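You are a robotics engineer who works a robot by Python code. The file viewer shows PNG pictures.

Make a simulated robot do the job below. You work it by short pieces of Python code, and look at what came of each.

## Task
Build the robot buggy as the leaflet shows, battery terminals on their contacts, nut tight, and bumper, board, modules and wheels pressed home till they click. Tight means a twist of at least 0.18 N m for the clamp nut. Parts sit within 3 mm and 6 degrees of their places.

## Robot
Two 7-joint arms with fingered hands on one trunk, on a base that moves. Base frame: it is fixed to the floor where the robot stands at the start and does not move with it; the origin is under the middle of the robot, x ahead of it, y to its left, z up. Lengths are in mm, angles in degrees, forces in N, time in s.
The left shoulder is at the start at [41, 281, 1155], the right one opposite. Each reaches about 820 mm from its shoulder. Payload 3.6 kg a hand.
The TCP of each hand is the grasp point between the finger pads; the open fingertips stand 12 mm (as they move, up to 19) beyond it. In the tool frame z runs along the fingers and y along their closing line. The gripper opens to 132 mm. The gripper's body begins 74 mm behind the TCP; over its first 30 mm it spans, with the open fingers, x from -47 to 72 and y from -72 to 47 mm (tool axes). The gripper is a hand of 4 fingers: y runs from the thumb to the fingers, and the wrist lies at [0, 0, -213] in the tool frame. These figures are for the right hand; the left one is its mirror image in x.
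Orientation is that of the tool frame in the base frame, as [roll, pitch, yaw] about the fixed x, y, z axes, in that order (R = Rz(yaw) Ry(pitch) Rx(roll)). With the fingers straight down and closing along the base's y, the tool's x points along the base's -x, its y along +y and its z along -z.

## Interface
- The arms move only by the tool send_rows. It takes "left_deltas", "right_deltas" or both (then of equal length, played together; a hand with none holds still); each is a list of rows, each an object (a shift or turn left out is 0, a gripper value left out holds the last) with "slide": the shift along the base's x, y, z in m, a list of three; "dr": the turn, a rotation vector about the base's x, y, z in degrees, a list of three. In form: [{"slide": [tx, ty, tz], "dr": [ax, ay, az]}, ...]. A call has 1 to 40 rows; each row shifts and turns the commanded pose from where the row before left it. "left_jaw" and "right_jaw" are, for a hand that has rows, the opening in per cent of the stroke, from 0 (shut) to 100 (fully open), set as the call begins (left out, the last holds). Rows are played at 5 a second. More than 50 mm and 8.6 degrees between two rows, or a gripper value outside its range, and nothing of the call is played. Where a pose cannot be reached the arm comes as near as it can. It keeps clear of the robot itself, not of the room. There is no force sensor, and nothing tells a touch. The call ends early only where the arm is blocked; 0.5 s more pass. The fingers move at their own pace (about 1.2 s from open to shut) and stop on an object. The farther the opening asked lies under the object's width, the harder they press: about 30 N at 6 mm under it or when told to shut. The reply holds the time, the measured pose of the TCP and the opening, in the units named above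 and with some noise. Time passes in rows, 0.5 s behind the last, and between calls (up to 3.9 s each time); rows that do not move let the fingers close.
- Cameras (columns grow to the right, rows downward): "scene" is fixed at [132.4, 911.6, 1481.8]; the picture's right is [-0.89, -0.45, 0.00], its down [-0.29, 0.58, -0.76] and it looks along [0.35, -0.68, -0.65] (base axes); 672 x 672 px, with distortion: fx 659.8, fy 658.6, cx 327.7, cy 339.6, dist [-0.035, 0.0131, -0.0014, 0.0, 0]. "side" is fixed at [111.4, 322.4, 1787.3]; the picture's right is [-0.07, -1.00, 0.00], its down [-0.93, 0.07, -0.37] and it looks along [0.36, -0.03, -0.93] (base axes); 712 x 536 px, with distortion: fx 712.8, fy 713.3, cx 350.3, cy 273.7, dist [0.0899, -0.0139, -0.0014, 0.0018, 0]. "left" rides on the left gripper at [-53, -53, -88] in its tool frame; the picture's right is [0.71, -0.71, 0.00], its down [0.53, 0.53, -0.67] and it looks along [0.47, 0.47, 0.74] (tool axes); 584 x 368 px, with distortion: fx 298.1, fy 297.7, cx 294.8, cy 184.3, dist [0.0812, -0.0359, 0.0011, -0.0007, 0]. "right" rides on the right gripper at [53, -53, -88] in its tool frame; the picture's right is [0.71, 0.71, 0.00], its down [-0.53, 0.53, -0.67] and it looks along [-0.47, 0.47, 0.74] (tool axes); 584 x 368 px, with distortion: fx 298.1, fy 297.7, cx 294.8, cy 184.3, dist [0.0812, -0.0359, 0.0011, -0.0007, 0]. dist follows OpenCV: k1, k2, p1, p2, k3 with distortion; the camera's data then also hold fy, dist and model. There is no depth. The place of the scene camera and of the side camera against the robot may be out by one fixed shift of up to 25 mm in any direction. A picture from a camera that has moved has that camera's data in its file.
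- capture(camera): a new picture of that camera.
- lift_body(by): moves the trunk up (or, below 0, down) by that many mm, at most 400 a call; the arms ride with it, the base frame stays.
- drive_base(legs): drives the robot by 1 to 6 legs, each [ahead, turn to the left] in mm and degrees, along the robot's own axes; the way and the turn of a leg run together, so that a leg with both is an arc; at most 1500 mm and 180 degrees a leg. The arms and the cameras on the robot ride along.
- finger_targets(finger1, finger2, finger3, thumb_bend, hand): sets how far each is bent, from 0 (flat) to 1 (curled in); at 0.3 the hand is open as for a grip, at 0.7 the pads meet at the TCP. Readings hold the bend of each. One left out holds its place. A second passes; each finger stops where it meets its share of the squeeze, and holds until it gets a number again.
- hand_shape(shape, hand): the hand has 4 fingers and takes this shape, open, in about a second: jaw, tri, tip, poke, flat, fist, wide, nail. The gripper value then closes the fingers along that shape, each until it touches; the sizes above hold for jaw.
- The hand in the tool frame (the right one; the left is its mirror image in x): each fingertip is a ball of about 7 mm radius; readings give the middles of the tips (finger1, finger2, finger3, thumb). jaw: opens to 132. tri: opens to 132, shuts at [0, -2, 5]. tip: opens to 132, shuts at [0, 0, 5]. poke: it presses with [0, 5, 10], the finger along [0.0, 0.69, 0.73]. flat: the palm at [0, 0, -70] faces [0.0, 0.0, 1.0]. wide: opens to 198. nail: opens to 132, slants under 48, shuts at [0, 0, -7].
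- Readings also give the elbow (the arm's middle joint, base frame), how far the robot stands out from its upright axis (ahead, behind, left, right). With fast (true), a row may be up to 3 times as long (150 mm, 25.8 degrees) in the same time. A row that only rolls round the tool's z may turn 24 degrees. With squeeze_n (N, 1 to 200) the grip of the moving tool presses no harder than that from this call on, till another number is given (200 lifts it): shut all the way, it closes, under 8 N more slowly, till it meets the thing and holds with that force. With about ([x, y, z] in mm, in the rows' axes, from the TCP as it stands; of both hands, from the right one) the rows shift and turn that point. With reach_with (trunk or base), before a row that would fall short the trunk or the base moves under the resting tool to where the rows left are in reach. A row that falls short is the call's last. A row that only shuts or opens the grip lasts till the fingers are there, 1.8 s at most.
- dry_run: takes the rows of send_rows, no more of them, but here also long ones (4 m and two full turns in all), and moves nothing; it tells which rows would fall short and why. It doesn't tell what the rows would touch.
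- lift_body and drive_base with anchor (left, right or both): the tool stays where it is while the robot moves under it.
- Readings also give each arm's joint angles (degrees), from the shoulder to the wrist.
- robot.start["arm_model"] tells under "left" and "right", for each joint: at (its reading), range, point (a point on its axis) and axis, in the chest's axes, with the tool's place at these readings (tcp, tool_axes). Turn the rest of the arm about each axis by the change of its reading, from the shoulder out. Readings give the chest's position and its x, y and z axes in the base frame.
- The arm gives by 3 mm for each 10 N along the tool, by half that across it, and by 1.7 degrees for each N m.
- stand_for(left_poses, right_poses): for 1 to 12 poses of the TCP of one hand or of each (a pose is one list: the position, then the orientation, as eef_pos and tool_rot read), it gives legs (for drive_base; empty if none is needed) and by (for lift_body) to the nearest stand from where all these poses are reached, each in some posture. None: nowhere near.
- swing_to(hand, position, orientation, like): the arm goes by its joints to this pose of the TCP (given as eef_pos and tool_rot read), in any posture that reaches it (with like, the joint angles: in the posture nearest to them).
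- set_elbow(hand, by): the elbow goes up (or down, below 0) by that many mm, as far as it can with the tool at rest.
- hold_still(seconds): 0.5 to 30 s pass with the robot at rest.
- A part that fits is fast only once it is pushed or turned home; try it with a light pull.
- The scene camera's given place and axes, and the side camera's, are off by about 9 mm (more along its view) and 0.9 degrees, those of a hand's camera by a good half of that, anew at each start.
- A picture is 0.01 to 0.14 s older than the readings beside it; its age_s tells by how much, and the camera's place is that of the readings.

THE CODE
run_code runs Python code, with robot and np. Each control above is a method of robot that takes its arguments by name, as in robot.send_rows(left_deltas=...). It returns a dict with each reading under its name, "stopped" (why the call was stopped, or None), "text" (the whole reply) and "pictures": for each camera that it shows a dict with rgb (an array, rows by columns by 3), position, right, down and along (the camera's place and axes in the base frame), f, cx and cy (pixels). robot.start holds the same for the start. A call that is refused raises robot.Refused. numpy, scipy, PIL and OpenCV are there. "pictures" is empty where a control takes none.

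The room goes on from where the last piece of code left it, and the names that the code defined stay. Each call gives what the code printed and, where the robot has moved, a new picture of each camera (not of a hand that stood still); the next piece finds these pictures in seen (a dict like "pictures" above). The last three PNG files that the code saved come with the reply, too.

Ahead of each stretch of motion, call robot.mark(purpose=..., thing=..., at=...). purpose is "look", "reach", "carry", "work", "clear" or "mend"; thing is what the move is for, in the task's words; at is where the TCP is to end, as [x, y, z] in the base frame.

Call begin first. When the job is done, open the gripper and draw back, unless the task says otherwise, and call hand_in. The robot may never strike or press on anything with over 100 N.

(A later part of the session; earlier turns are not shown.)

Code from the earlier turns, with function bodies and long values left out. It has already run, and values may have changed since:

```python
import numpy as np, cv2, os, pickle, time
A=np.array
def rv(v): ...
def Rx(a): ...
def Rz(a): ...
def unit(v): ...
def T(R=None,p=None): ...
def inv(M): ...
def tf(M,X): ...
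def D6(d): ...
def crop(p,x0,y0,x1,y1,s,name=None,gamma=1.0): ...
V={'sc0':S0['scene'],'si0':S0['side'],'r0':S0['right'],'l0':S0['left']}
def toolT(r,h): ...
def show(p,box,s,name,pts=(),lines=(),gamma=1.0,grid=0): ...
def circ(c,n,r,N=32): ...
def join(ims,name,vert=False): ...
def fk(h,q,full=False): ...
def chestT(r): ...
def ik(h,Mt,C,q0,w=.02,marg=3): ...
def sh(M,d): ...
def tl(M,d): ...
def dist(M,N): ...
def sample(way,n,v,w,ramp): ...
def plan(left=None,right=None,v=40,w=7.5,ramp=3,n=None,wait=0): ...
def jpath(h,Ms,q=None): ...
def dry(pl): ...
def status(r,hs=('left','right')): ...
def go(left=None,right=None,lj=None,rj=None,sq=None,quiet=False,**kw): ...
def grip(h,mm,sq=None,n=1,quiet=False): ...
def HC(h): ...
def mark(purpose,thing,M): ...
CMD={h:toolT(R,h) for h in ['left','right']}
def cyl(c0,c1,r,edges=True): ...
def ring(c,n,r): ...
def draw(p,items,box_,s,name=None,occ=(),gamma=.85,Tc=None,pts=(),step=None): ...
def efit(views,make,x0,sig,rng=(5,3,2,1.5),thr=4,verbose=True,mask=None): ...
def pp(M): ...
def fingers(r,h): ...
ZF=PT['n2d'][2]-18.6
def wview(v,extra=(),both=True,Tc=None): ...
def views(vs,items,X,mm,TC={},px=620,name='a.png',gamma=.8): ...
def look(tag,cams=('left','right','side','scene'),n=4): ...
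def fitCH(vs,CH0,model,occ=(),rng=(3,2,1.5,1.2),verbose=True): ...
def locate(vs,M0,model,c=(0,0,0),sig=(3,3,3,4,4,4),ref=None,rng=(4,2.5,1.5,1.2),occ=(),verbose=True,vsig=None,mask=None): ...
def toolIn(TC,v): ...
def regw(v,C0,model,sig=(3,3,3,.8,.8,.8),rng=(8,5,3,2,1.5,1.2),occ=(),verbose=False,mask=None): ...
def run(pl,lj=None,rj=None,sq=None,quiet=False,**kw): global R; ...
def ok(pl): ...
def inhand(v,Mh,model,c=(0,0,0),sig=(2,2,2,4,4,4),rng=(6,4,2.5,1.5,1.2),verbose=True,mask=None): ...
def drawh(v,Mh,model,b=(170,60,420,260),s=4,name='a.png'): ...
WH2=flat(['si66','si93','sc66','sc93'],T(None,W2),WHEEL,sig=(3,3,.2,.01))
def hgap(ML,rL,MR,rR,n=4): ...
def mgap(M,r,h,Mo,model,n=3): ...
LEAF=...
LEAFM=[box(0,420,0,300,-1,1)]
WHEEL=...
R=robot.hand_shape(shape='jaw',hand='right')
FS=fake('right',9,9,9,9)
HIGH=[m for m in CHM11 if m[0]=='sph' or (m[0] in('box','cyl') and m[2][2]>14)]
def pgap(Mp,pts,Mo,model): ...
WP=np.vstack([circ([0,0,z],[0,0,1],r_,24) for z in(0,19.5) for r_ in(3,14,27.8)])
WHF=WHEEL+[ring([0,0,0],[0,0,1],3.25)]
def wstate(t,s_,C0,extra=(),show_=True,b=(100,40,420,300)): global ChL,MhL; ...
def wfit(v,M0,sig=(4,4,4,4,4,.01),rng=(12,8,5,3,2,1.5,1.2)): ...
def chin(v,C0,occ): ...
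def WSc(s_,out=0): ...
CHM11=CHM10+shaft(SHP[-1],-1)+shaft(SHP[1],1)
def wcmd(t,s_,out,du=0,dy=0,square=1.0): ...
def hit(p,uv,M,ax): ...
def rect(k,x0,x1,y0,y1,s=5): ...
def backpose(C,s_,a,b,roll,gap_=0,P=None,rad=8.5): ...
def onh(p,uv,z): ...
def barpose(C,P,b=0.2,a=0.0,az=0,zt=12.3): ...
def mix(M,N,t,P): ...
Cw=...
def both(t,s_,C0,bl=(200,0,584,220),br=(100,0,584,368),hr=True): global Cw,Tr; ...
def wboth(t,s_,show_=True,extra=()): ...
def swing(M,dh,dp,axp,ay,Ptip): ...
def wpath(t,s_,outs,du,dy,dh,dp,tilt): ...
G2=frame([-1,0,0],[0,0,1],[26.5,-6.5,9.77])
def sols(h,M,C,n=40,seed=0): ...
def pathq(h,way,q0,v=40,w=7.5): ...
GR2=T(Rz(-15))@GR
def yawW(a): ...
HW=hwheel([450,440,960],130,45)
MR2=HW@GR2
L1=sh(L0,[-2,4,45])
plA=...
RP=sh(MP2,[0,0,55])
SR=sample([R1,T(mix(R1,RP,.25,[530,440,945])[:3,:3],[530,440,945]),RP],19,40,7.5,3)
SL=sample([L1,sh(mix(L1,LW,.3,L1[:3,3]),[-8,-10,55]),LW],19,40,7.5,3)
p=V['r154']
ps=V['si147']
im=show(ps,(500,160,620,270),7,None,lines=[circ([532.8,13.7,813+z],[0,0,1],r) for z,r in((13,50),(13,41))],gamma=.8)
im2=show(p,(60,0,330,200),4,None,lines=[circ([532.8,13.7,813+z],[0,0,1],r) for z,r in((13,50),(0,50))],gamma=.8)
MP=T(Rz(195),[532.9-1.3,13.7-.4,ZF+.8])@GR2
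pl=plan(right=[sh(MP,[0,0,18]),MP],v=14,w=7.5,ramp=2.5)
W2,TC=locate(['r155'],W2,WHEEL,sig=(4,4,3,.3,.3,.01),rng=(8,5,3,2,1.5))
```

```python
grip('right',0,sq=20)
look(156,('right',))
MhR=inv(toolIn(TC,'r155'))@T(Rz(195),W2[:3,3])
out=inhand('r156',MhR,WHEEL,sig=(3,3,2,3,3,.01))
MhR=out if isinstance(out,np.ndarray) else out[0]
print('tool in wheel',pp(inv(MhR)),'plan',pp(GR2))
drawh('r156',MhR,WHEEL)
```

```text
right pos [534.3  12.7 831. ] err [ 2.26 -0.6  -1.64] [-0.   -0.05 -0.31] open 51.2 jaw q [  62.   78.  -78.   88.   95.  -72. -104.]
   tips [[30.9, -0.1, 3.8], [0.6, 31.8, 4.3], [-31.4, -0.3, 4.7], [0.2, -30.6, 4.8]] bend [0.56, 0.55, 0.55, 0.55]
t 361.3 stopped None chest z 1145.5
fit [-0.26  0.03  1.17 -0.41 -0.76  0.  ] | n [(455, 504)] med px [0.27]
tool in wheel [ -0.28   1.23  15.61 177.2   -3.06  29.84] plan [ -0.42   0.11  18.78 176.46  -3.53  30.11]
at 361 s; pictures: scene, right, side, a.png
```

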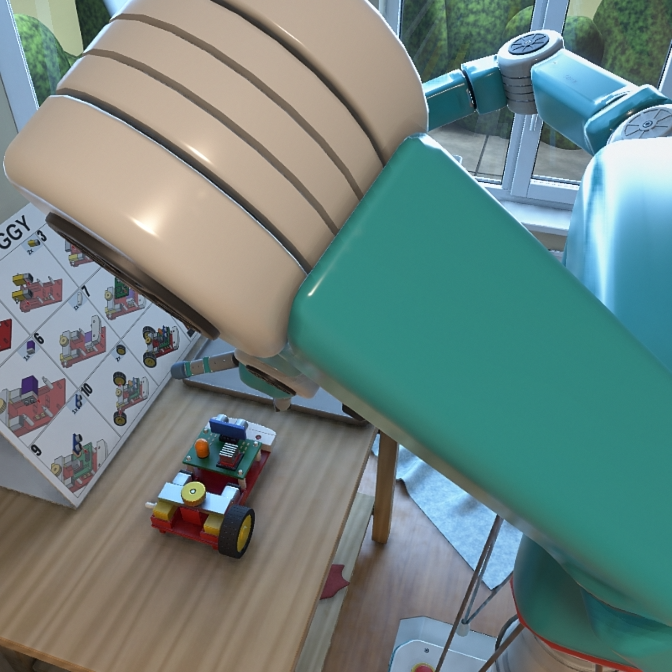

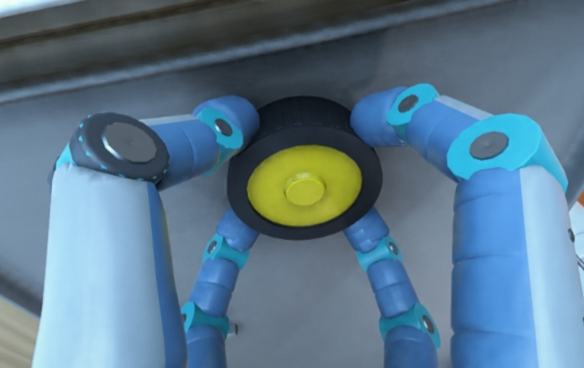

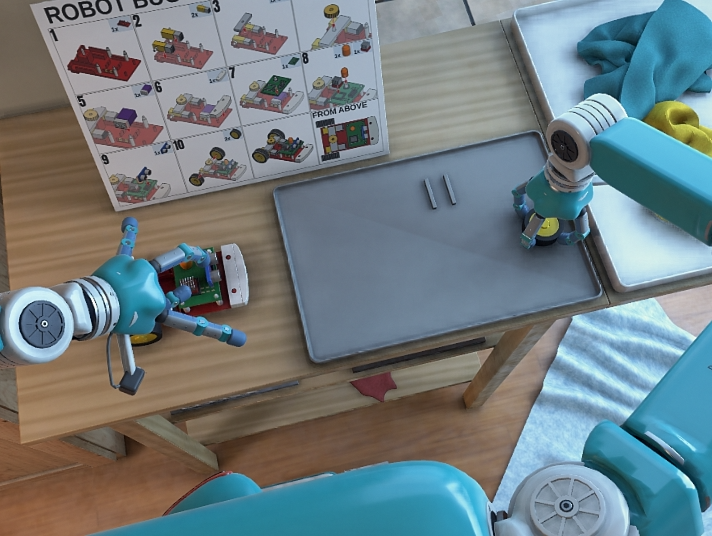

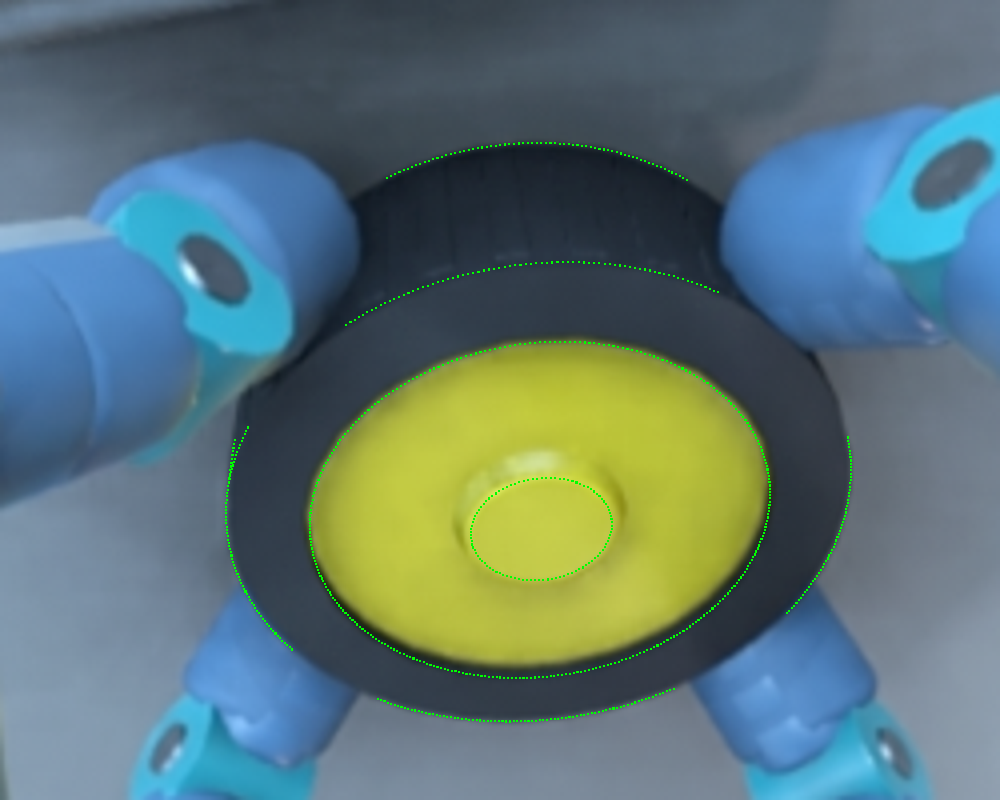

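```python
MR2=HW@inv(MhR)
w1=sh(CMD['right'],[0,4,45]); w2=mix(CMD['right'],MR2,.85,MR2[:3,3]+A([35,-75,8]))
pl=plan(right=[w1,w2,MR2],v=40,w=7.5,ramp=3); print(len(pl['right'])); ok(pl)
TL=toolT(R,'left')
g=[(hgap(TL,R,M,R,1)[0],pgap(M@MhR,WP,TL,fingers(R,'left')),pgap(M@MhR,WP,Cw,HIGH)) for M in pl['right'][-7:]]
for x in g: print(x)
if min(x[0][1] for x in g)>15:
    mark('carry','second wheel to the left hand',MR2)
    run(pl)
    look(157,n=6)
    status(R,('left',))
    Mw=toolT(R,'right')@MhR
    print('predicted left tool in wheel',pp(inv(Mw)@toolT(R,'left')))
    M0=inv(toolT(R,'left'))@Mw
    drawh('l157',M0,WHF,b=(100,0,450,260),s=3)
```

```text
16
DRY: ['every row is in reach']
(('Lf2-Rf2', 172.5), 190.2, 188.5)
(('Lf2-Rf2', 140.2), 150.7, 157.5)
(('Lf2-Rf2', 110.8), 112.3, 131.0)
(('Lf2-Rf2', 79.2), 76.7, 106.1)
(('Lf2-Rf1', 54.6), 51.7, 81.8)
(('Lf2-Rf1', 35.3), 38.3, 68.6)
(('Lf2-Rf1', 27.4), 35.3, 63.9)
right pos [454.  437.6 962.3] err [ 2.17  1.69 -1.61] [-0.17 -0.13  0.08] open 51.2 jaw q [ 75.  43. -71.  87. 130. -67. -15.]
   tips [[30.9, -0.1, 3.8], [0.6, 31.8, 4.3], [-31.4, -0.3, 4.7], [0.2, -30.6, 4.8]] bend [0.56, 0.55, 0.55, 0.55]
t 364.8 stopped None chest z 1149.6
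left pos [ 420.2  485.9 1012.4] err [ 0.01  0.27 -1.67] [-0.  -0.  -0.2] open 32.8 tip q [ 134.   42. -130.  130.    5.  -18.  129.]
   tips [[-96.2, -0.5, -9.8], [0.4, 22.9, 5.9], [95.0, -0.2, -8.3], [0.2, -23.4, 5.3]] bend [0.05, 0.59, 0.06, 0.6]
t 364.8 stopped None chest z 1149.6
predicted left tool in wheel [ 76.69  -4.     9.81  90.22  -0.2  -90.19]
at 365 s; pictures: scene, right, side, a.png
```

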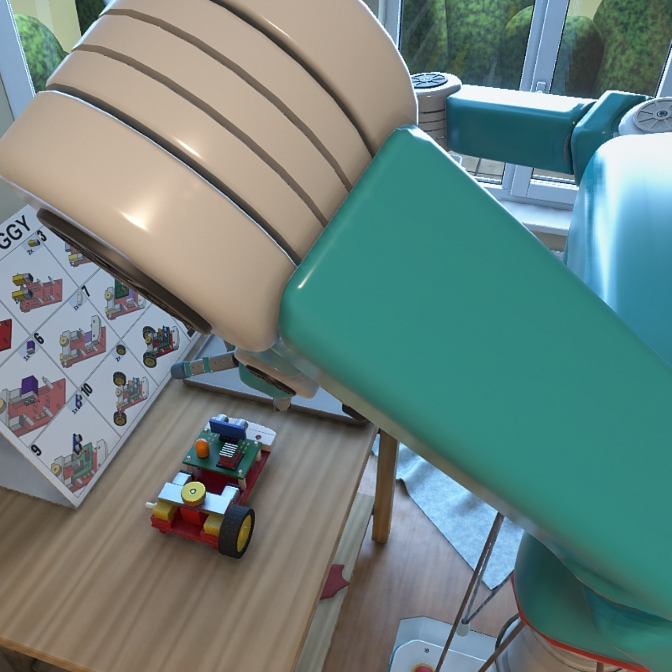

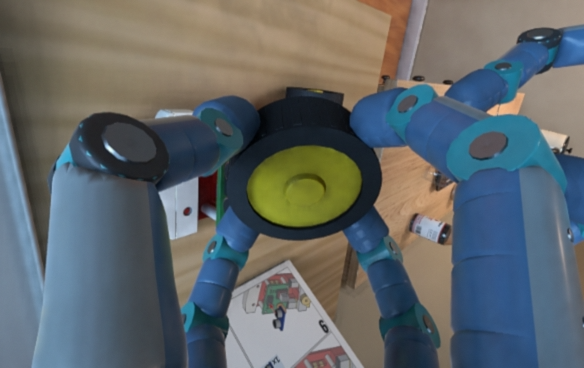

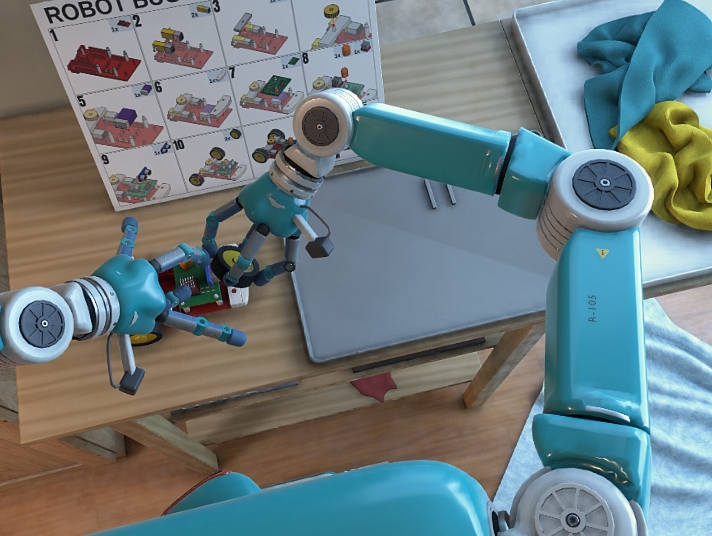

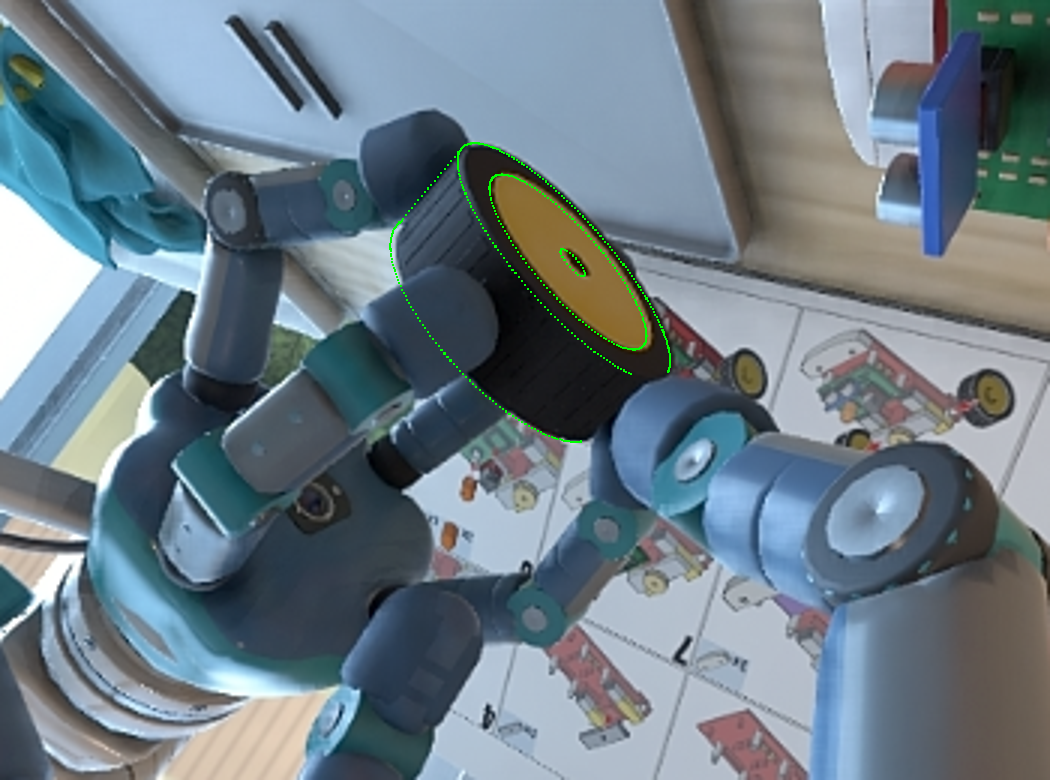

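```python
def lwheel(t,M0):
    p=V['l%d'%t]; r=p['R']; Tl=toolT(r,'left'); Trr=toolT(r,'right')
    occ=[(np.eye(4),fingers(r,'left')),(inv(Tl)@Trr,fingers(r,'right'))]
    x=efit([(p,HC('left'),occ)],lambda x:(M0@D6(x),WHF),np.zeros(6),(1.5,1.5,1.5,1.5,1.5,.01),rng=(5,3,2,1.5,1.2))
    M=M0@D6(x); print('left tool in wheel',pp(inv(M))); return M
M1=lwheel(157,M0)
tgt=CMD['left']@M1@G2
pl=plan(left=tgt,v=14,ramp=2.5); print(len(pl['left']))
mark('reach','second wheel',tgt)
run(pl)
look(158,('left','right'),n=6)
M0=inv(toolT(R,'left'))@toolT(R,'right')@MhR; print('predicted',pp(inv(M0)))
M1=lwheel(158,M0)
print('tips in wheel',tf(inv(M1),A(R['left_fingertips']))[[1,3]].round(1), hgap(toolT(R,'left'),R,toolT(R,'right'),R,2))
drawh('l158',M1,WHF,b=(100,20,450,280),s=3)
```

```text
fit [-0.02 -0.7  -0.58  0.02 -0.31  0.  ] | n [(389, 394)] med px [0.21]
left tool in wheel [ 76.76  -3.29   9.98  89.91  -0.23 -90.19]
7
left pos [445.8 461.5 979.4] err [0.31 0.76 1.07] [-0.13 -0.14 -0.1 ] open 32.8 tip q [ 128.   34. -128.  123.    4.  -20.  130.]
   tips [[-96.2, -0.5, -9.8], [0.4, 22.9, 5.9], [95.0, -0.2, -8.3], [0.2, -23.4, 5.3]] bend [0.05, 0.59, 0.06, 0.6]
t 367.2 stopped None chest z 1149.1
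predicted [ 28.69  -8.04  10.79  90.04   0.03 -89.86]
fit [ 0.27 -0.74  0.12 -0.05 -0.11 -0.  ] | n [(403, 429)] med px [0.27]
left tool in wheel [ 28.44  -7.31  10.6   89.93   0.08 -89.86]
tips in wheel [[ 22.6  -7.8  33.5]
 [ 23.1  -7.5 -12.8]] [('Lf2-Rf2', 6.6), ('Lf2-Rf1', 12.5)]
at 367 s; pictures: scene, left, side, a.png
```

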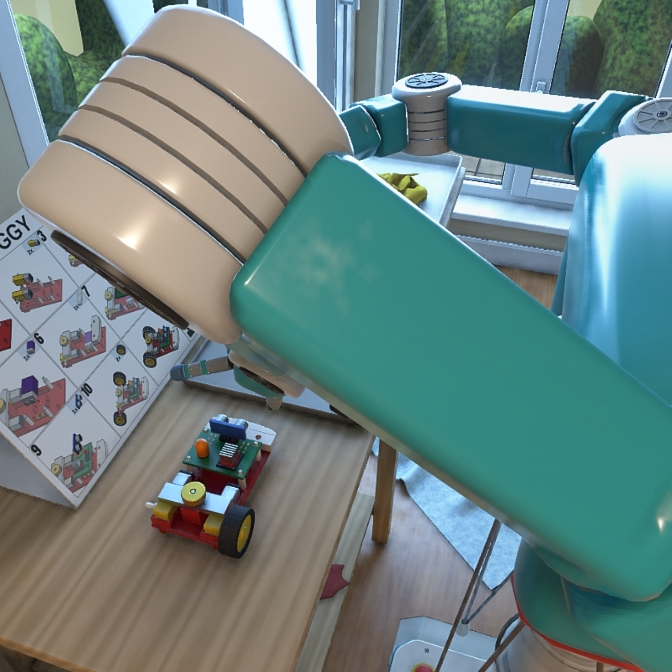

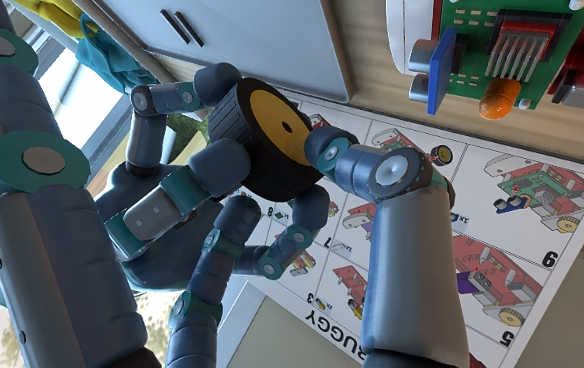

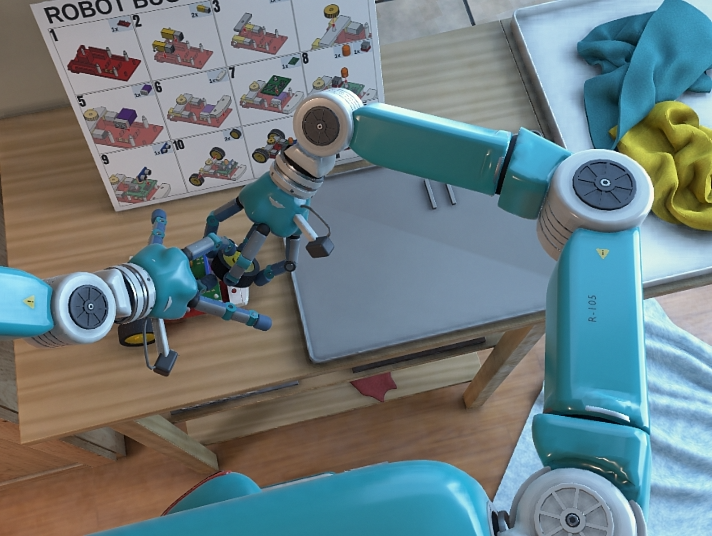

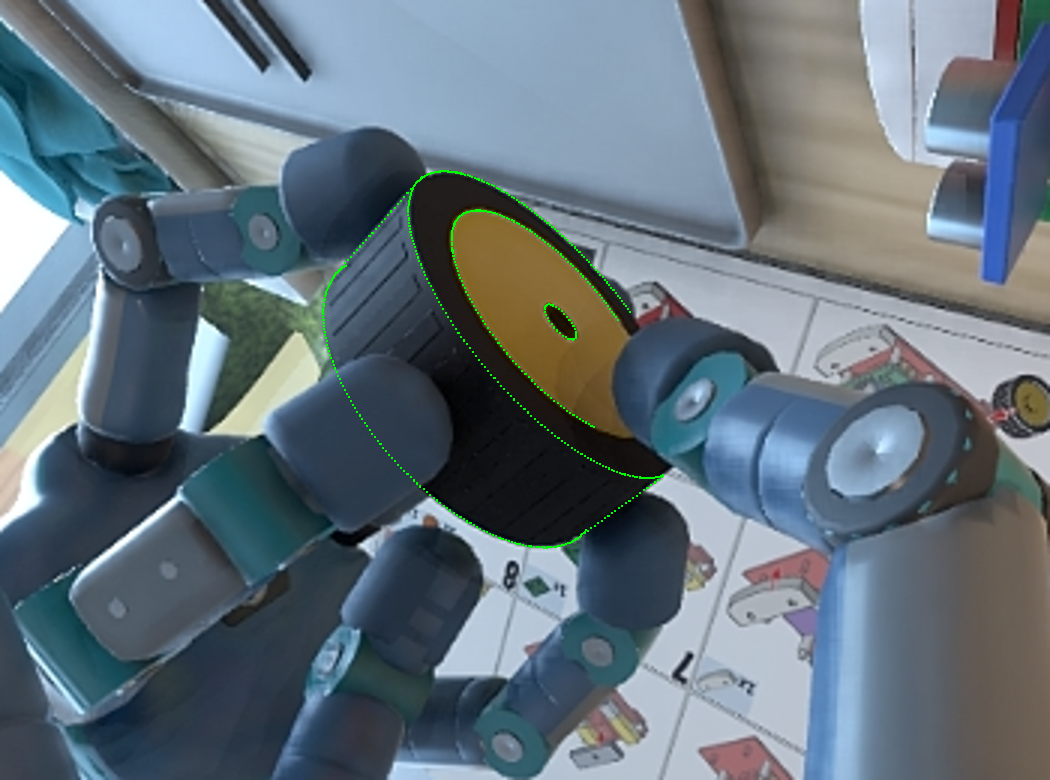

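```python
tgt=CMD['left']@M1@sh(G2,[-.3,0,0]); tgt=T(CMD['left'][:3,:3],tgt[:3,3])
go(left=tgt,n=1,quiet=True)
grip('left',0,sq=30)
status(R,('right',))
look(159,('left','right'),n=6)
M1=lwheel(159,inv(G2))
print('tips in wheel',tf(inv(M1),A(R['left_fingertips']))[[1,3]].round(1))
drawh('l159',M1,WHF,b=(100,20,450,280),s=3)
```

```text
left pos [445.9 459.6 976.4] err [0.4  0.14 0.25] [-0.13 -0.14 -0.1 ] open 13.9 tip q [ 128.   34. -128.  123.    4.  -20.  130.]
   tips [[-88.1, 0.1, -2.7], [0.6, 13.0, 5.0], [84.6, 0.0, -1.0], [0.2, -13.1, 4.7]] bend [0.14, 0.66, 0.16, 0.65]
t 369.4 stopped None chest z 1149.1
right pos [454.  437.3 962.6] err [ 2.17  1.39 -1.31] [-0.15 -0.04  0.08] open 50.9 jaw q [ 75.  43. -71.  87. 130. -67. -15.]
   tips [[30.9, -0.1, 3.8], [0.6, 31.8, 4.3], [-31.4, -0.3, 4.7], [0.2, -30.6, 4.8]] bend [0.56, 0.55, 0.55, 0.55]
t 369.4 stopped None chest z 1149.1
fit [ 0.58 -0.47  0.39  0.13 -0.35  0.  ] | n [(361, 373)] med px [0.28]
left tool in wheel [ 25.98  -6.01   9.23  89.65  -0.13 -90.  ]
tips in wheel [[21.1 -6.6 22.3]
 [21.2 -6.2 -3.8]]
at 369 s; pictures: scene, left, side, a.png
```

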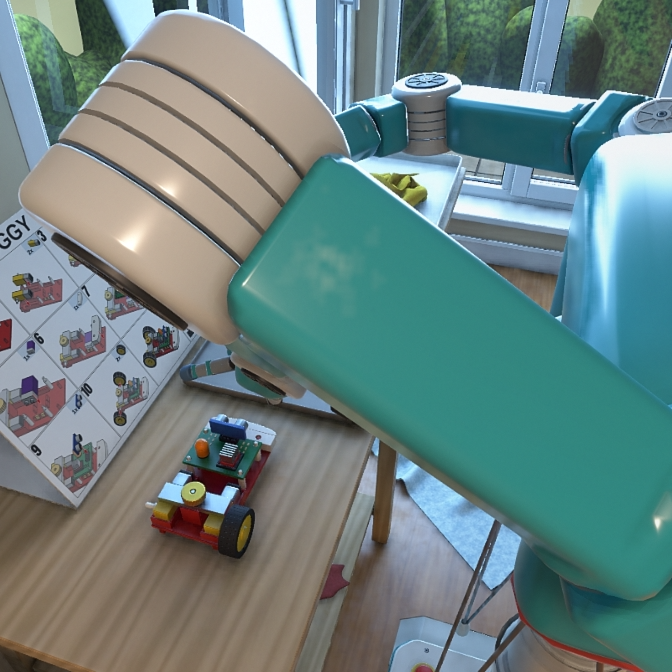

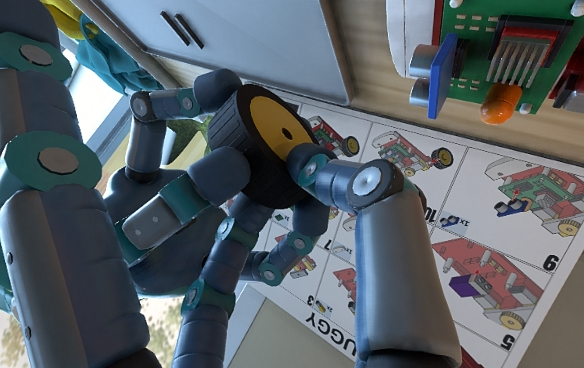

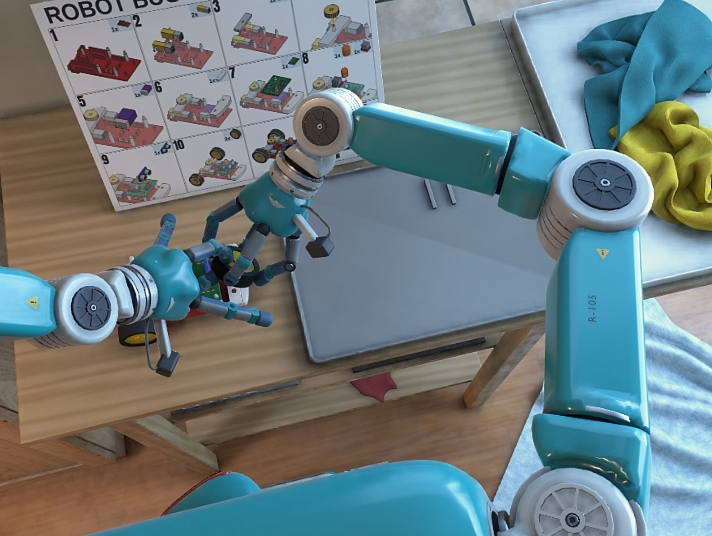

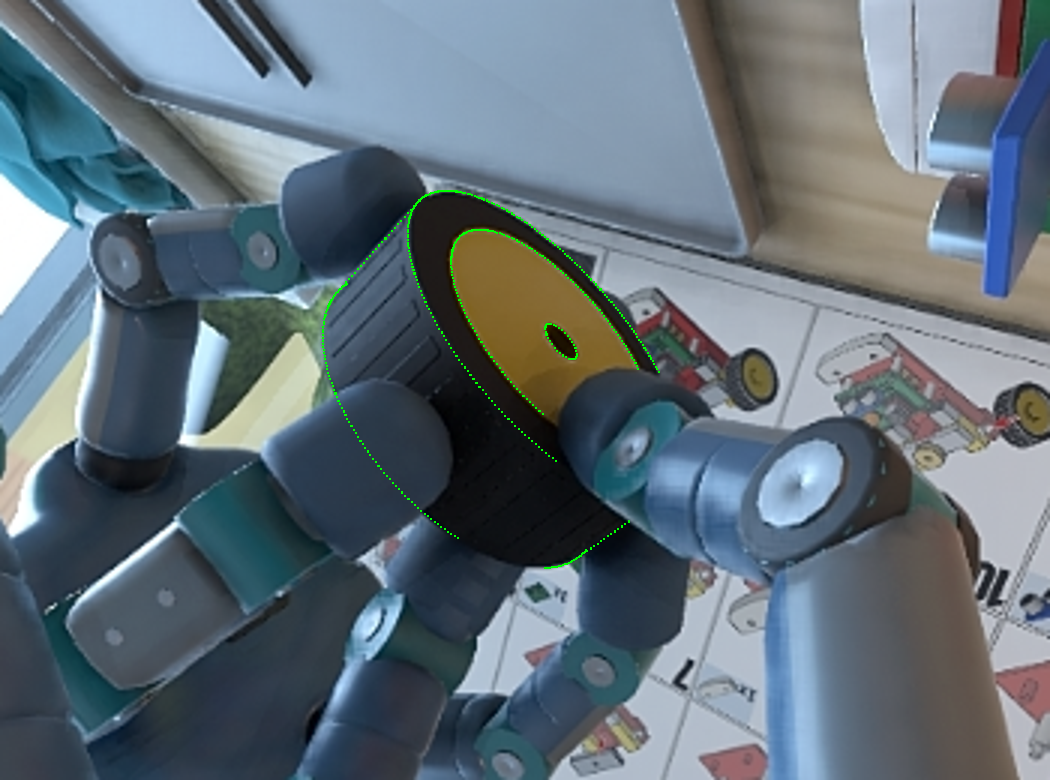

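```python
MhL=M1.copy()
look(159,('side','scene'),n=6)
W1=WSc(-1,0.3)
def moved_model(M,model):
    out=[]
    for m in model:
        if m[0]=='cyl': out.append(cyl(tf(M,m[1]),tf(M,m[2]),m[3],m[4]))
        elif m[0]=='ring': out.append(ring(tf(M,m[1]),M[:3,:3]@m[2],m[3]))
    return out
WM1=moved_model(W1@T(Rx(0)),[WHEEL[0],WHEEL[1]]); CHM12=CHM11+WM1; HIGH2=HIGH+[WM1[0]]
Cn=fitCH(['l159','sc159'],Cw,CHM12,rng=(6,4,2.5,1.5,1.2))
print(type(Cn)); Cn=Cn if isinstance(Cn,np.ndarray) else Cn[0]
print(pp(Cn),pp(Cw))
views(['sc159','l159'],[(Cn,CHM12)],tf(Cn,[50,0,20]),110,px=800)
```

```text
fit [-1.78 -0.73 -0.1 ] | n [(966, 1034), (1499, 1719)] med px [0.4, 0.44]
<class 'numpy.ndarray'>
[471.99 583.68 827.51  -2.24  -0.34 -82.07] [472.95 582.02 827.5   -2.24  -0.34 -81.97]
at 369 s; pictures: a.png
```

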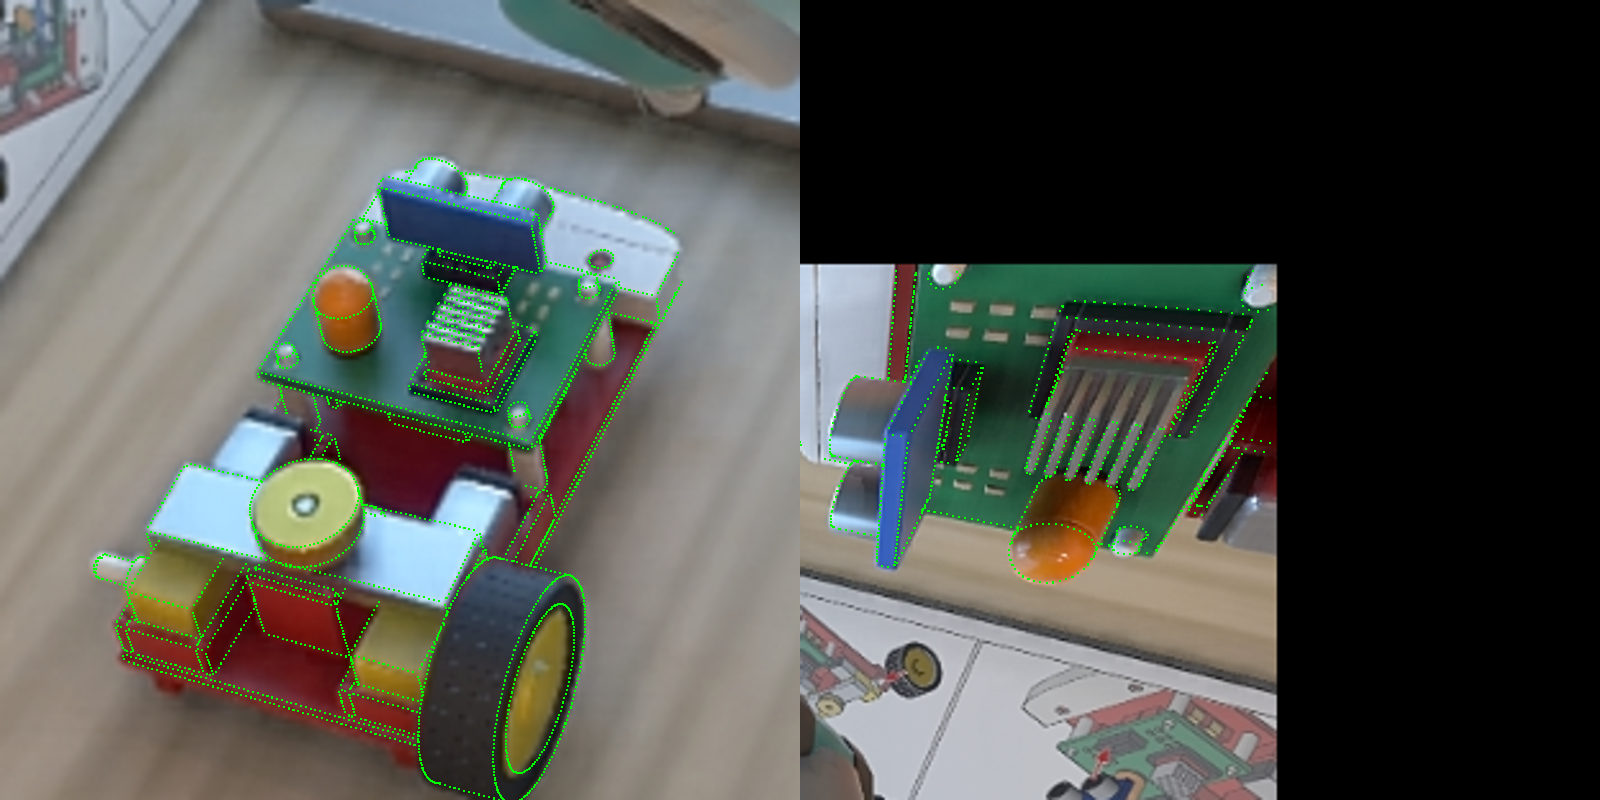

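```python
Cw=Cn.copy()
def rolled(C,ang,yp):
    """chassis turned by ang (far side up) about the line from wheel 1's contact at Y=yp to the caster"""
    a=tf(C,[-14.5,yp,11-27.82]); b=tf(C,[105,0,-14.5]); ax=unit(b-a); Rr=rv(ax*ang/(ax@C[:3,0]))
    return T(Rr,a-Rr@a)@C
CL=rolled(Cw,2.0,-47.3); CL2=rolled(CL,.8,-66.6)
print(pp(CL),pp(CL2),'far tip z',[tf(c,[-14.4,58,11])[2].round(1) for c in (Cw,CL,CL2)],'near',tf(Cw,[-14.4,-47,11])[2])
# left: wheel upright beside the far shaft, hand vertical
def farpose(C,out,lean=2):
    W=C@WSc(1,out); best=None
    for a in np.arange(-40,40,.25):
        M=W@T(Rz(a))@inv(MhL); l=np.degrees(np.arcsin(-M[:3,2]@unit([C[0,0],C[1,0],0])))
        if best is None or abs(l-lean)<best[0]: best=(abs(l-lean),M)
    return best[1]
MF=sh(farpose(CL2,19),[0,0,7]); MFu=sh(MF,[6,0,50]); print(pp(MF))
C=chestT(R); qH=A(R['left_joint angles']); qFu,e=ik('left',MFu,C,A([107,32,-114,71,125,-65,46.])); print(qFu.round(0),e)
off=inv(C@fk('left',qH))@CMD['left']
way=[CMD['left']]
for t in np.linspace(0,1,9)[1:-1]:
    M=C@fk('left',qH+(qFu-qH)*t); line=CMD['left'][:3,3]*(1-t)+MFu[:3,3]*t
    way.append(T(M[:3,:3],M[:3,3]*.75+line*.25+A([0,0,8*np.sin(np.pi*t)])))
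way+=[MFu,MF]
SL=sample(way,22,30,7.5,3); JL=jpath('left',SL); print(JL.round(0)[::2])
print(max(dist(a,b)[0] for a,b in zip(SL[:-1],SL[1:])),max(dist(a,b)[1] for a,b in zip(SL[:-1],SL[1:])))
R1=tl(CMD['right'],[0,0,-42])
for az in (0,-30,-60,-90):
    MT=barpose(Cw,[-14.5,-58,11+27.82],.25,-.15,az); q,e=ik('right',MT,C,A(R['right_joint angles']))
    print(az,round(dist(MT,R1)[1]),q.round(0),round(e,1),hgap(farpose(CL2,0),R,MT,FS,2),mgap(MT,FS,'right',Cw,HIGH,1))
```

```text
[471.47 583.41 828.98  -0.24   0.45 -82.05] [471.26 583.25 829.79   0.56   0.89 -82.03] far tip z [np.float64(836.2), np.float64(839.8), np.float64(841.6)] near 840.2511011258663
[542.52 612.78 874.92 179.09  -1.9   97.85]
[ 108.   31. -116.   72.  122.  -63.   49.] 0.0011468369378129955
[[ 128.   34. -128.  122.    4.  -20.  130.    0.]
 [ 128.   33. -129.  121.    6.  -23.  131.    0.]
 [ 130.   30. -132.  118.   12.  -27.  133.    0.]
 [ 133.   25. -137.  113.   22.  -28.  134.    0.]
 [ 137.   18. -143.  107.   35.  -24.  135.    0.]
 [ 137.   15. -146.  101.   64.  -20.  115.    0.]
 [ 131.   19. -142.   95.   94.  -27.   85.    0.]
 [ 124.   24. -135.   88.  109.  -39.   68.    0.]
 [ 118.   27. -129.   81.  119.  -49.   56.    0.]
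 [ 112.   29. -124.   73.  127.  -57.   47.    0.]
 [ 109.   27. -124.   72.  128.  -56.   47.    0.]
 [ 107.   26. -124.   72.  127.  -54.   47.    0.]]
21.933576200694905 5.476232967402228
0 89 [ 95.  11. -90.  83.  86. -59. -43.] 0.0 [('Lca-Rpa', 2.7), ('Lca-Rth', 8.5)] [(11.8, 'th0', [-8.0, -52.0, 47.0])]
-30 64 [ 95.  11. -89.  83.  86. -60. -12.] 0.0 [('Lca-Rpa', 3.0), ('Lth-Rf3', 17.3)] [(13.0, 'th0', [-6.0, -56.0, 45.0])]
-60 45 [ 94.  11. -88.  83.  85. -60.  19.] 0.0 [('Lca-Rpa', 3.2), ('Lca-Rf3', 10.3)] [(11.9, 'f30', [-12.0, -50.0, 48.0])]
-90 43 [ 93.  11. -87.  83.  84. -62.  49.] 0.0 [('Lca-Rpa', 3.2), ('Lca-Rf3', 8.8)] [(11.8, 'f30', [-8.0, -52.0, 47.0])]
at 369 s; pictures: none, as the robot has not moved
```

```python
S=sample([CMD['right'],R1],4,20,7.5,1.5)
mark('clear','second wheel',R1)
run({'right':[S[0],S[0]]+S},rj=60)
look(160,('left',),n=6)
MhL=lwheel(160,MhL)
MT=barpose(Cw,[-14.5,-56.5,11+27.82],.2,-.3,-35); MTu=sh(MT,[0,0,12])
print(hgap(farpose(CL2,0),R,MT,FS,2),ik('right',MT,C,A(R['right_joint angles']))[0].round(0))
MF=sh(farpose(CL2,19),[0,0,7]); way[-2:]=[sh(MF,[6,0,50]),MF]
SL=sample(way,20,30,7.5,3)
wr=[CMD['right'],mix(CMD['right'],MT,.25,A([440,440,985.])),mix(CMD['right'],MT,.9,MT[:3,3]+A([-6,-25,55])),MTu]
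SR=[CMD['right']]*4+sample(wr,17,30,7.5,3)
print(len(SL),len(SR))
for a,b in list(zip(SL,SR))[::2]: print(hgap(a,R,b,FS,1),pgap(a@MhL,WP,b,fingers(FS,'right')),pgap(a@MhL,WP,Cw,HIGH2),mgap(b,FS,'right',Cw,HIGH2,1)[0][:2],mgap(a,R,'left',LEAF,LEAFM,1)[0][:2])
print(dry({'left':SL,'right':SR}))
```

```text
right pos [474.5 413.2 990.3] err [ 2.8   2.02 -1.14] [-0.15 -0.04  0.08] open 60.0 jaw q [ 78.  46. -70.  84. 134. -72. -17.]
   tips [[36.7, -0.3, 5.0], [-0.8, 36.8, 4.8], [-36.8, 0.4, 3.5], [0.6, -36.1, 5.2]] bend [0.52, 0.52, 0.52, 0.52]
t 371.7 stopped None chest z 1149.4
fit [ 0.49  0.05 -0.38 -0.23 -0.57  0.  ] | n [(430, 442)] med px [0.29]
left tool in wheel [ 25.58  -6.1    9.34  89.08   0.1  -90.  ]
[('Lca-Rpa', 15.3), ('Lth-Rf3', 21.4)] [ 96.   9. -90.  87.  74. -64.   2.]
21 22
[('Lf2-Rf2', 19.0)] 22.2 61.6 (110.6, 'f30') (177.5, 'f30')
[('Lf2-Rf2', 20.3)] 14.7 62.4 (110.6, 'f30') (166.5, 'f30')
[('Lf1-Rth', -1.1)] 30.1 67.4 (110.6, 'f30') (141.8, 'f30')
[('Lf1-Rf2', 13.2)] 71.4 77.2 (106.1, 'f30') (120.2, 'f30')
[('Lca-Rf2', 35.5)] 117.9 91.0 (98.4, 'f30') (106.0, 'f30')
[('Lca-Rf2', 7.4)] 135.5 98.1 (84.0, 'f30') (99.2, 'f20')
[('Lca-Rf2', 7.7)] 135.6 84.0 (72.8, 'f30') (88.5, 'f20')
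[('Lca-Rf3', 2.0)] 125.0 62.9 (71.0, 'th0') (86.2, 'f20')
[('Lca-Rpa', 15.3)] 110.0 39.8 (67.9, 'th0') (81.8, 'f22')
[('Lca-Rpa', 28.4)] 109.7 25.2 (42.5, 'f10') (69.3, 'f22')
[('Lca-Rpa', 30.7)] 100.5 22.7 (14.0, 'f10') (61.9, 'f22')
Traceback (most recent call last):
  File "code301", line 14, in <module>
    print(dry({'left':SL,'right':SR}))
          ~~~^^^^^^^^^^^^^^^^^^^^^^^^
Refused: give rows for one hand, or as many for the one as for the other
at 372 s; pictures: scene, right, side
```

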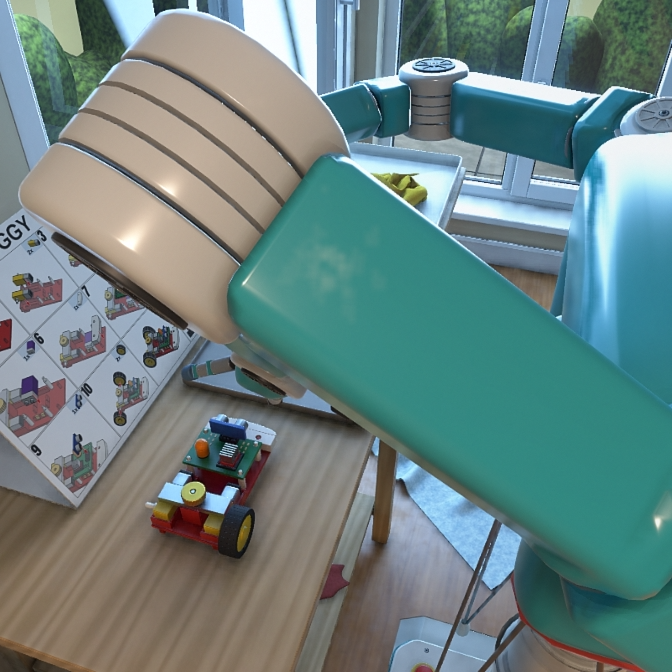

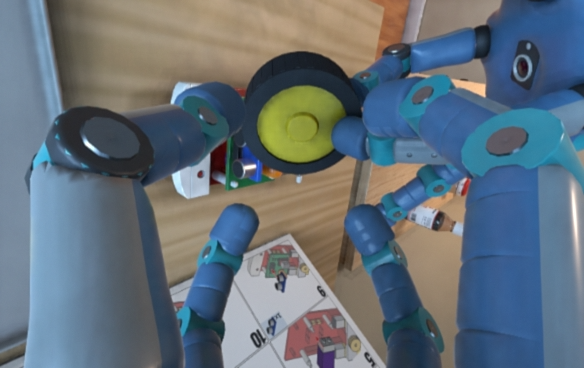

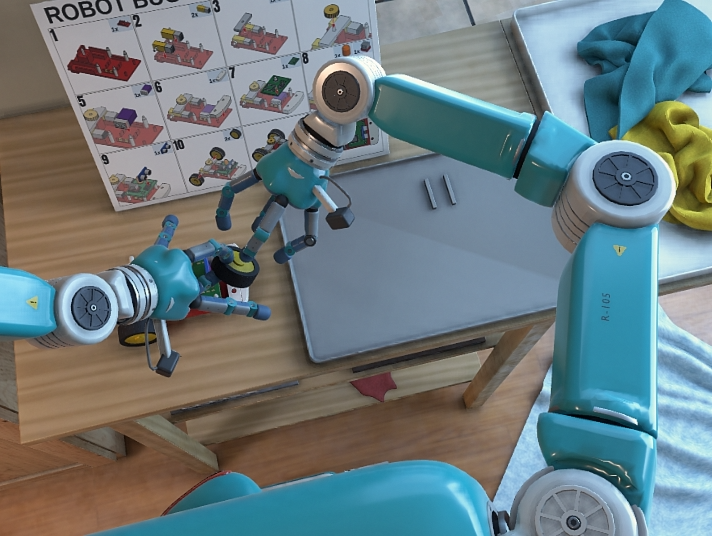

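```python
way=[CMD['left']]
for t in np.linspace(0,1,9)[1:-1]:
    M=C@fk('left',qH+(qFu-qH)*t); line=CMD['left'][:3,3]*(1-t)+MFu[:3,3]*t
    bump_=np.sin(np.pi*t**.55)
    way.append(T(M[:3,:3],M[:3,3]*.8+line*.2+A([-8,30,0])*bump_+A([0,0,8*np.sin(np.pi*t)])))
way+=[sh(MF,[6,0,50]),MF]
SL=sample(way,20,30,7.5,3); JL=jpath('left',SL); print(JL.round(0)[::2])
wr=[CMD['right'],mix(CMD['right'],MT,.3,A([425,420,975.])),mix(CMD['right'],MT,.9,MT[:3,3]+A([-22,-45,45])),MTu]
SR=[CMD['right']]*6+sample(wr,16,30,7.5,3); SL=SL+[SL[-1]]*2
print(len(SL),len(SR),max(dist(a,b)[0] for a,b in zip(SR[:-1],SR[1:])),max(dist(a,b)[1] for a,b in zip(SR[:-1],SR[1:])),max(dist(a,b)[1] for a,b in zip(SL[:-1],SL[1:])))
for a,b in list(zip(SL,SR))[::1]: print(hgap(a,R,b,FS,1),pgap(a@MhL,WP,b,fingers(FS,'right')),pgap(a@MhL,WP,Cw,HIGH2),mgap(b,FS,'right',Cw,HIGH2,1)[0][:2],mgap(a,R,'left',LEAF,LEAFM,1)[0][:2])
print(dry({'left':SL,'right':SR}))
```

```text
[[ 127.   34. -128.  122.    4.  -20.  130.    0.]
 [ 128.   34. -130.  122.    5.  -22.  130.    0.]
 [ 129.   35. -133.  121.    9.  -27.  131.    0.]
 [ 132.   30. -138.  116.   18.  -28.  133.    0.]
 [ 136.   22. -145.  109.   33.  -24.  134.    0.]
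 [ 134.   20. -146.  101.   70.  -21.  106.    0.]
 [ 127.   25. -139.   93.   99.  -33.   76.    0.]
 [ 120.   28. -131.   84.  114.  -45.   60.    0.]
 [ 113.   29. -124.   76.  124.  -56.   50.    0.]
 [ 108.   28. -123.   73.  126.  -56.   48.    0.]
 [ 107.   27. -124.   73.  125.  -54.   49.    0.]]
23 23 20.983404173975877 5.7188059857698095 6.278380112787947
[('Lf2-Rf2', 19.0)] 22.2 61.6 (110.6, 'f30') (177.5, 'f30')
[('Lf2-Rf2', 20.7)] 21.8 60.3 (110.6, 'f30') (174.8, 'f30')
[('Lf2-Rf2', 28.0)] 20.5 58.7 (110.6, 'f30') (168.3, 'f30')
[('Lf1-Rf1', 29.5)] 23.1 59.3 (110.6, 'f30') (158.3, 'f30')
[('Lf1-Rf1', 18.8)] 41.8 60.1 (110.6, 'f30') (146.9, 'f30')
[('Lf1-Rf2', 18.6)] 63.0 64.9 (110.6, 'f30') (134.8, 'f30')
[('Lf1-Rf2', 35.3)] 85.6 74.0 (110.6, 'f30') (123.7, 'f30')
[('Lf1-Rf2', 53.2)] 108.2 85.7 (109.5, 'f30') (114.2, 'f30')
[('Lf1-Rf2', 67.2)] 132.6 97.0 (107.0, 'f30') (108.9, 'f30')
[('Lca-Rf2', 80.8)] 157.5 102.8 (104.0, 'f30') (108.0, 'f30')
[('Lca-Rf2', 72.6)] 177.4 100.9 (102.0, 'f30') (99.7, 'f20')
[('Lca-Rf2', 66.6)] 190.3 95.9 (98.1, 'f30') (92.0, 'f20')
[('Lca-Rf2', 55.9)] 189.9 87.6 (88.2, 'f30') (87.5, 'f20')
[('Lca-Rf2', 48.0)] 180.0 77.8 (78.0, 'f30') (84.9, 'f20')
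[('Lca-Rf2', 47.1)] 166.0 65.9 (71.3, 'f30') (84.9, 'f20')
[('Lca-Rpa', 39.9)] 151.3 53.7 (68.1, 'f30') (82.6, 'f22')
[('Lca-Rpa', 34.7)] 135.6 41.4 (69.4, 'f30') (81.6, 'f22')
[('Lca-Rpa', 36.8)] 127.8 29.2 (67.6, 'f30') (77.8, 'f22')
[('Lca-Rf3', 34.9)] 129.3 25.3 (55.6, 'f20') (69.5, 'f22')
[('Lca-Rf3', 34.5)] 121.9 23.4 (38.6, 'f20') (64.1, 'f22')
[('Lca-Rpa', 32.4)] 109.5 22.7 (22.5, 'f10') (61.9, 'f22')
[('Lca-Rpa', 31.2)] 101.7 22.7 (13.0, 'f10') (61.9, 'f22')
[('Lca-Rpa', 31.4)] 98.6 22.7 (9.8, 'f10') (61.9, 'f22')
every row is in reach
left fingertips at the last pose, as now bent (base frame): [[554.0, 533.0, 870.0], [556.0, 615.0, 870.0], [531.0, 697.0, 877.0], [530.0, 612.0, 869.0]]
right fingertips at the last pose, as now bent (base frame): [[386.0, 581.0, 878.0], [406.0, 626.0, 893.0], [452.0, 602.0, 899.0], [431.0, 558.0, 883.0]]
at 372 s; pictures: scene, side
```

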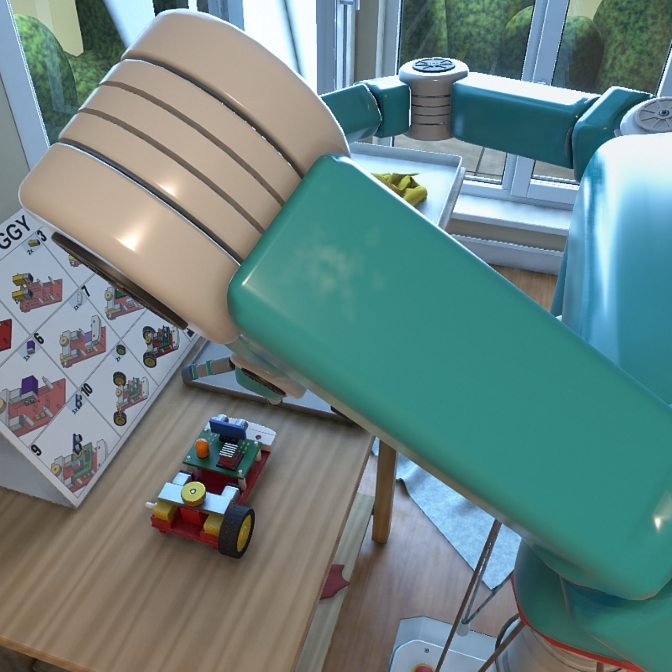

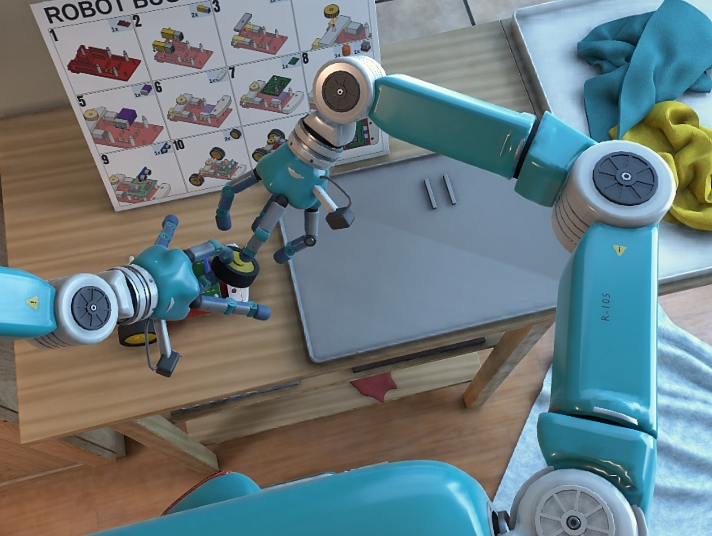

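```python
mark('carry','second wheel to the far shaft',MF)
run({'left':SL,'right':SR},rj=0,sq=30)
look(161,n=6)
CHM11_=CHM11; 
Cw=wstate(161,1,Cw,b=(150,0,584,260))
Tc=regw('r161',Cw,CHM12,sig=(4,4,4,1.5,1.5,1.5),verbose=True); Tr=Tc@inv(HC('right'))
print('right tool in chassis',pp(inv(Cw)@Tr),'wanted',pp(inv(Cw)@barpose(Cw,[-14.5,-56.5,11+27.82],.2,-.3,-35)))
draw(V['r161'],[(Cw,CHM12)],(0,0,584,368),2.3,'b.png',Tc=Tc,occ=wview('r161',Tc=Tc)[2])
```

```text
left pos [543.  613.8 874.2] err [ 0.39  0.9  -0.32] [ 0.11  0.01 -0.08] open 13.8 tip q [ 104.   28. -119.   73.  120.  -57.   51.]
   tips [[-81.0, 0.2, 2.2], [0.6, 13.0, 5.0], [84.0, -0.6, 0.4], [0.2, -13.1, 4.7]] bend [0.2, 0.67, 0.17, 0.65]
right pos [418.4 589.3 893.9] err [ 3.97 -0.13 -0.22] [-0.16 -0.13 -0.42] open 0.0 jaw q [101.   9. -94.  87.  79. -60.   2.]
   tips [[3.9, 1.1, 4.7], [0.1, 5.9, 6.1], [-4.2, 0.3, 5.5], [-0.1, -5.4, 5.0]] bend [0.71, 0.7, 0.71, 0.7]
t 376.6 stopped None chest z 1149.1
fit [ 1.59  1.8  -1.61  3.3   1.05 -0.93] | n [(418, 499)] med px [0.27]
chassis vs CH [ 4.09 10.35 -1.76  1.06  0.7  -3.22]
wheel rel seat (u,Y,n) [11.03 -0.45 15.75] axis [-0.26 -1.19] | wheel bottom z 819.4090232902208 | tool in wheel [25.73 -5.94  9.51]
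fit [-0.9  -0.03  1.6  -1.88  1.73  1.02] | n [(1275, 1537)] med px [0.33]
right tool in chassis [-13.18 -55.28  66.32 171.07  18.28 -80.74] wanted [-13.3  -58.3   52.45 171.65  19.49 -80.05]
at 377 s; pictures: scene, right, left, side, a.png, b.png
```

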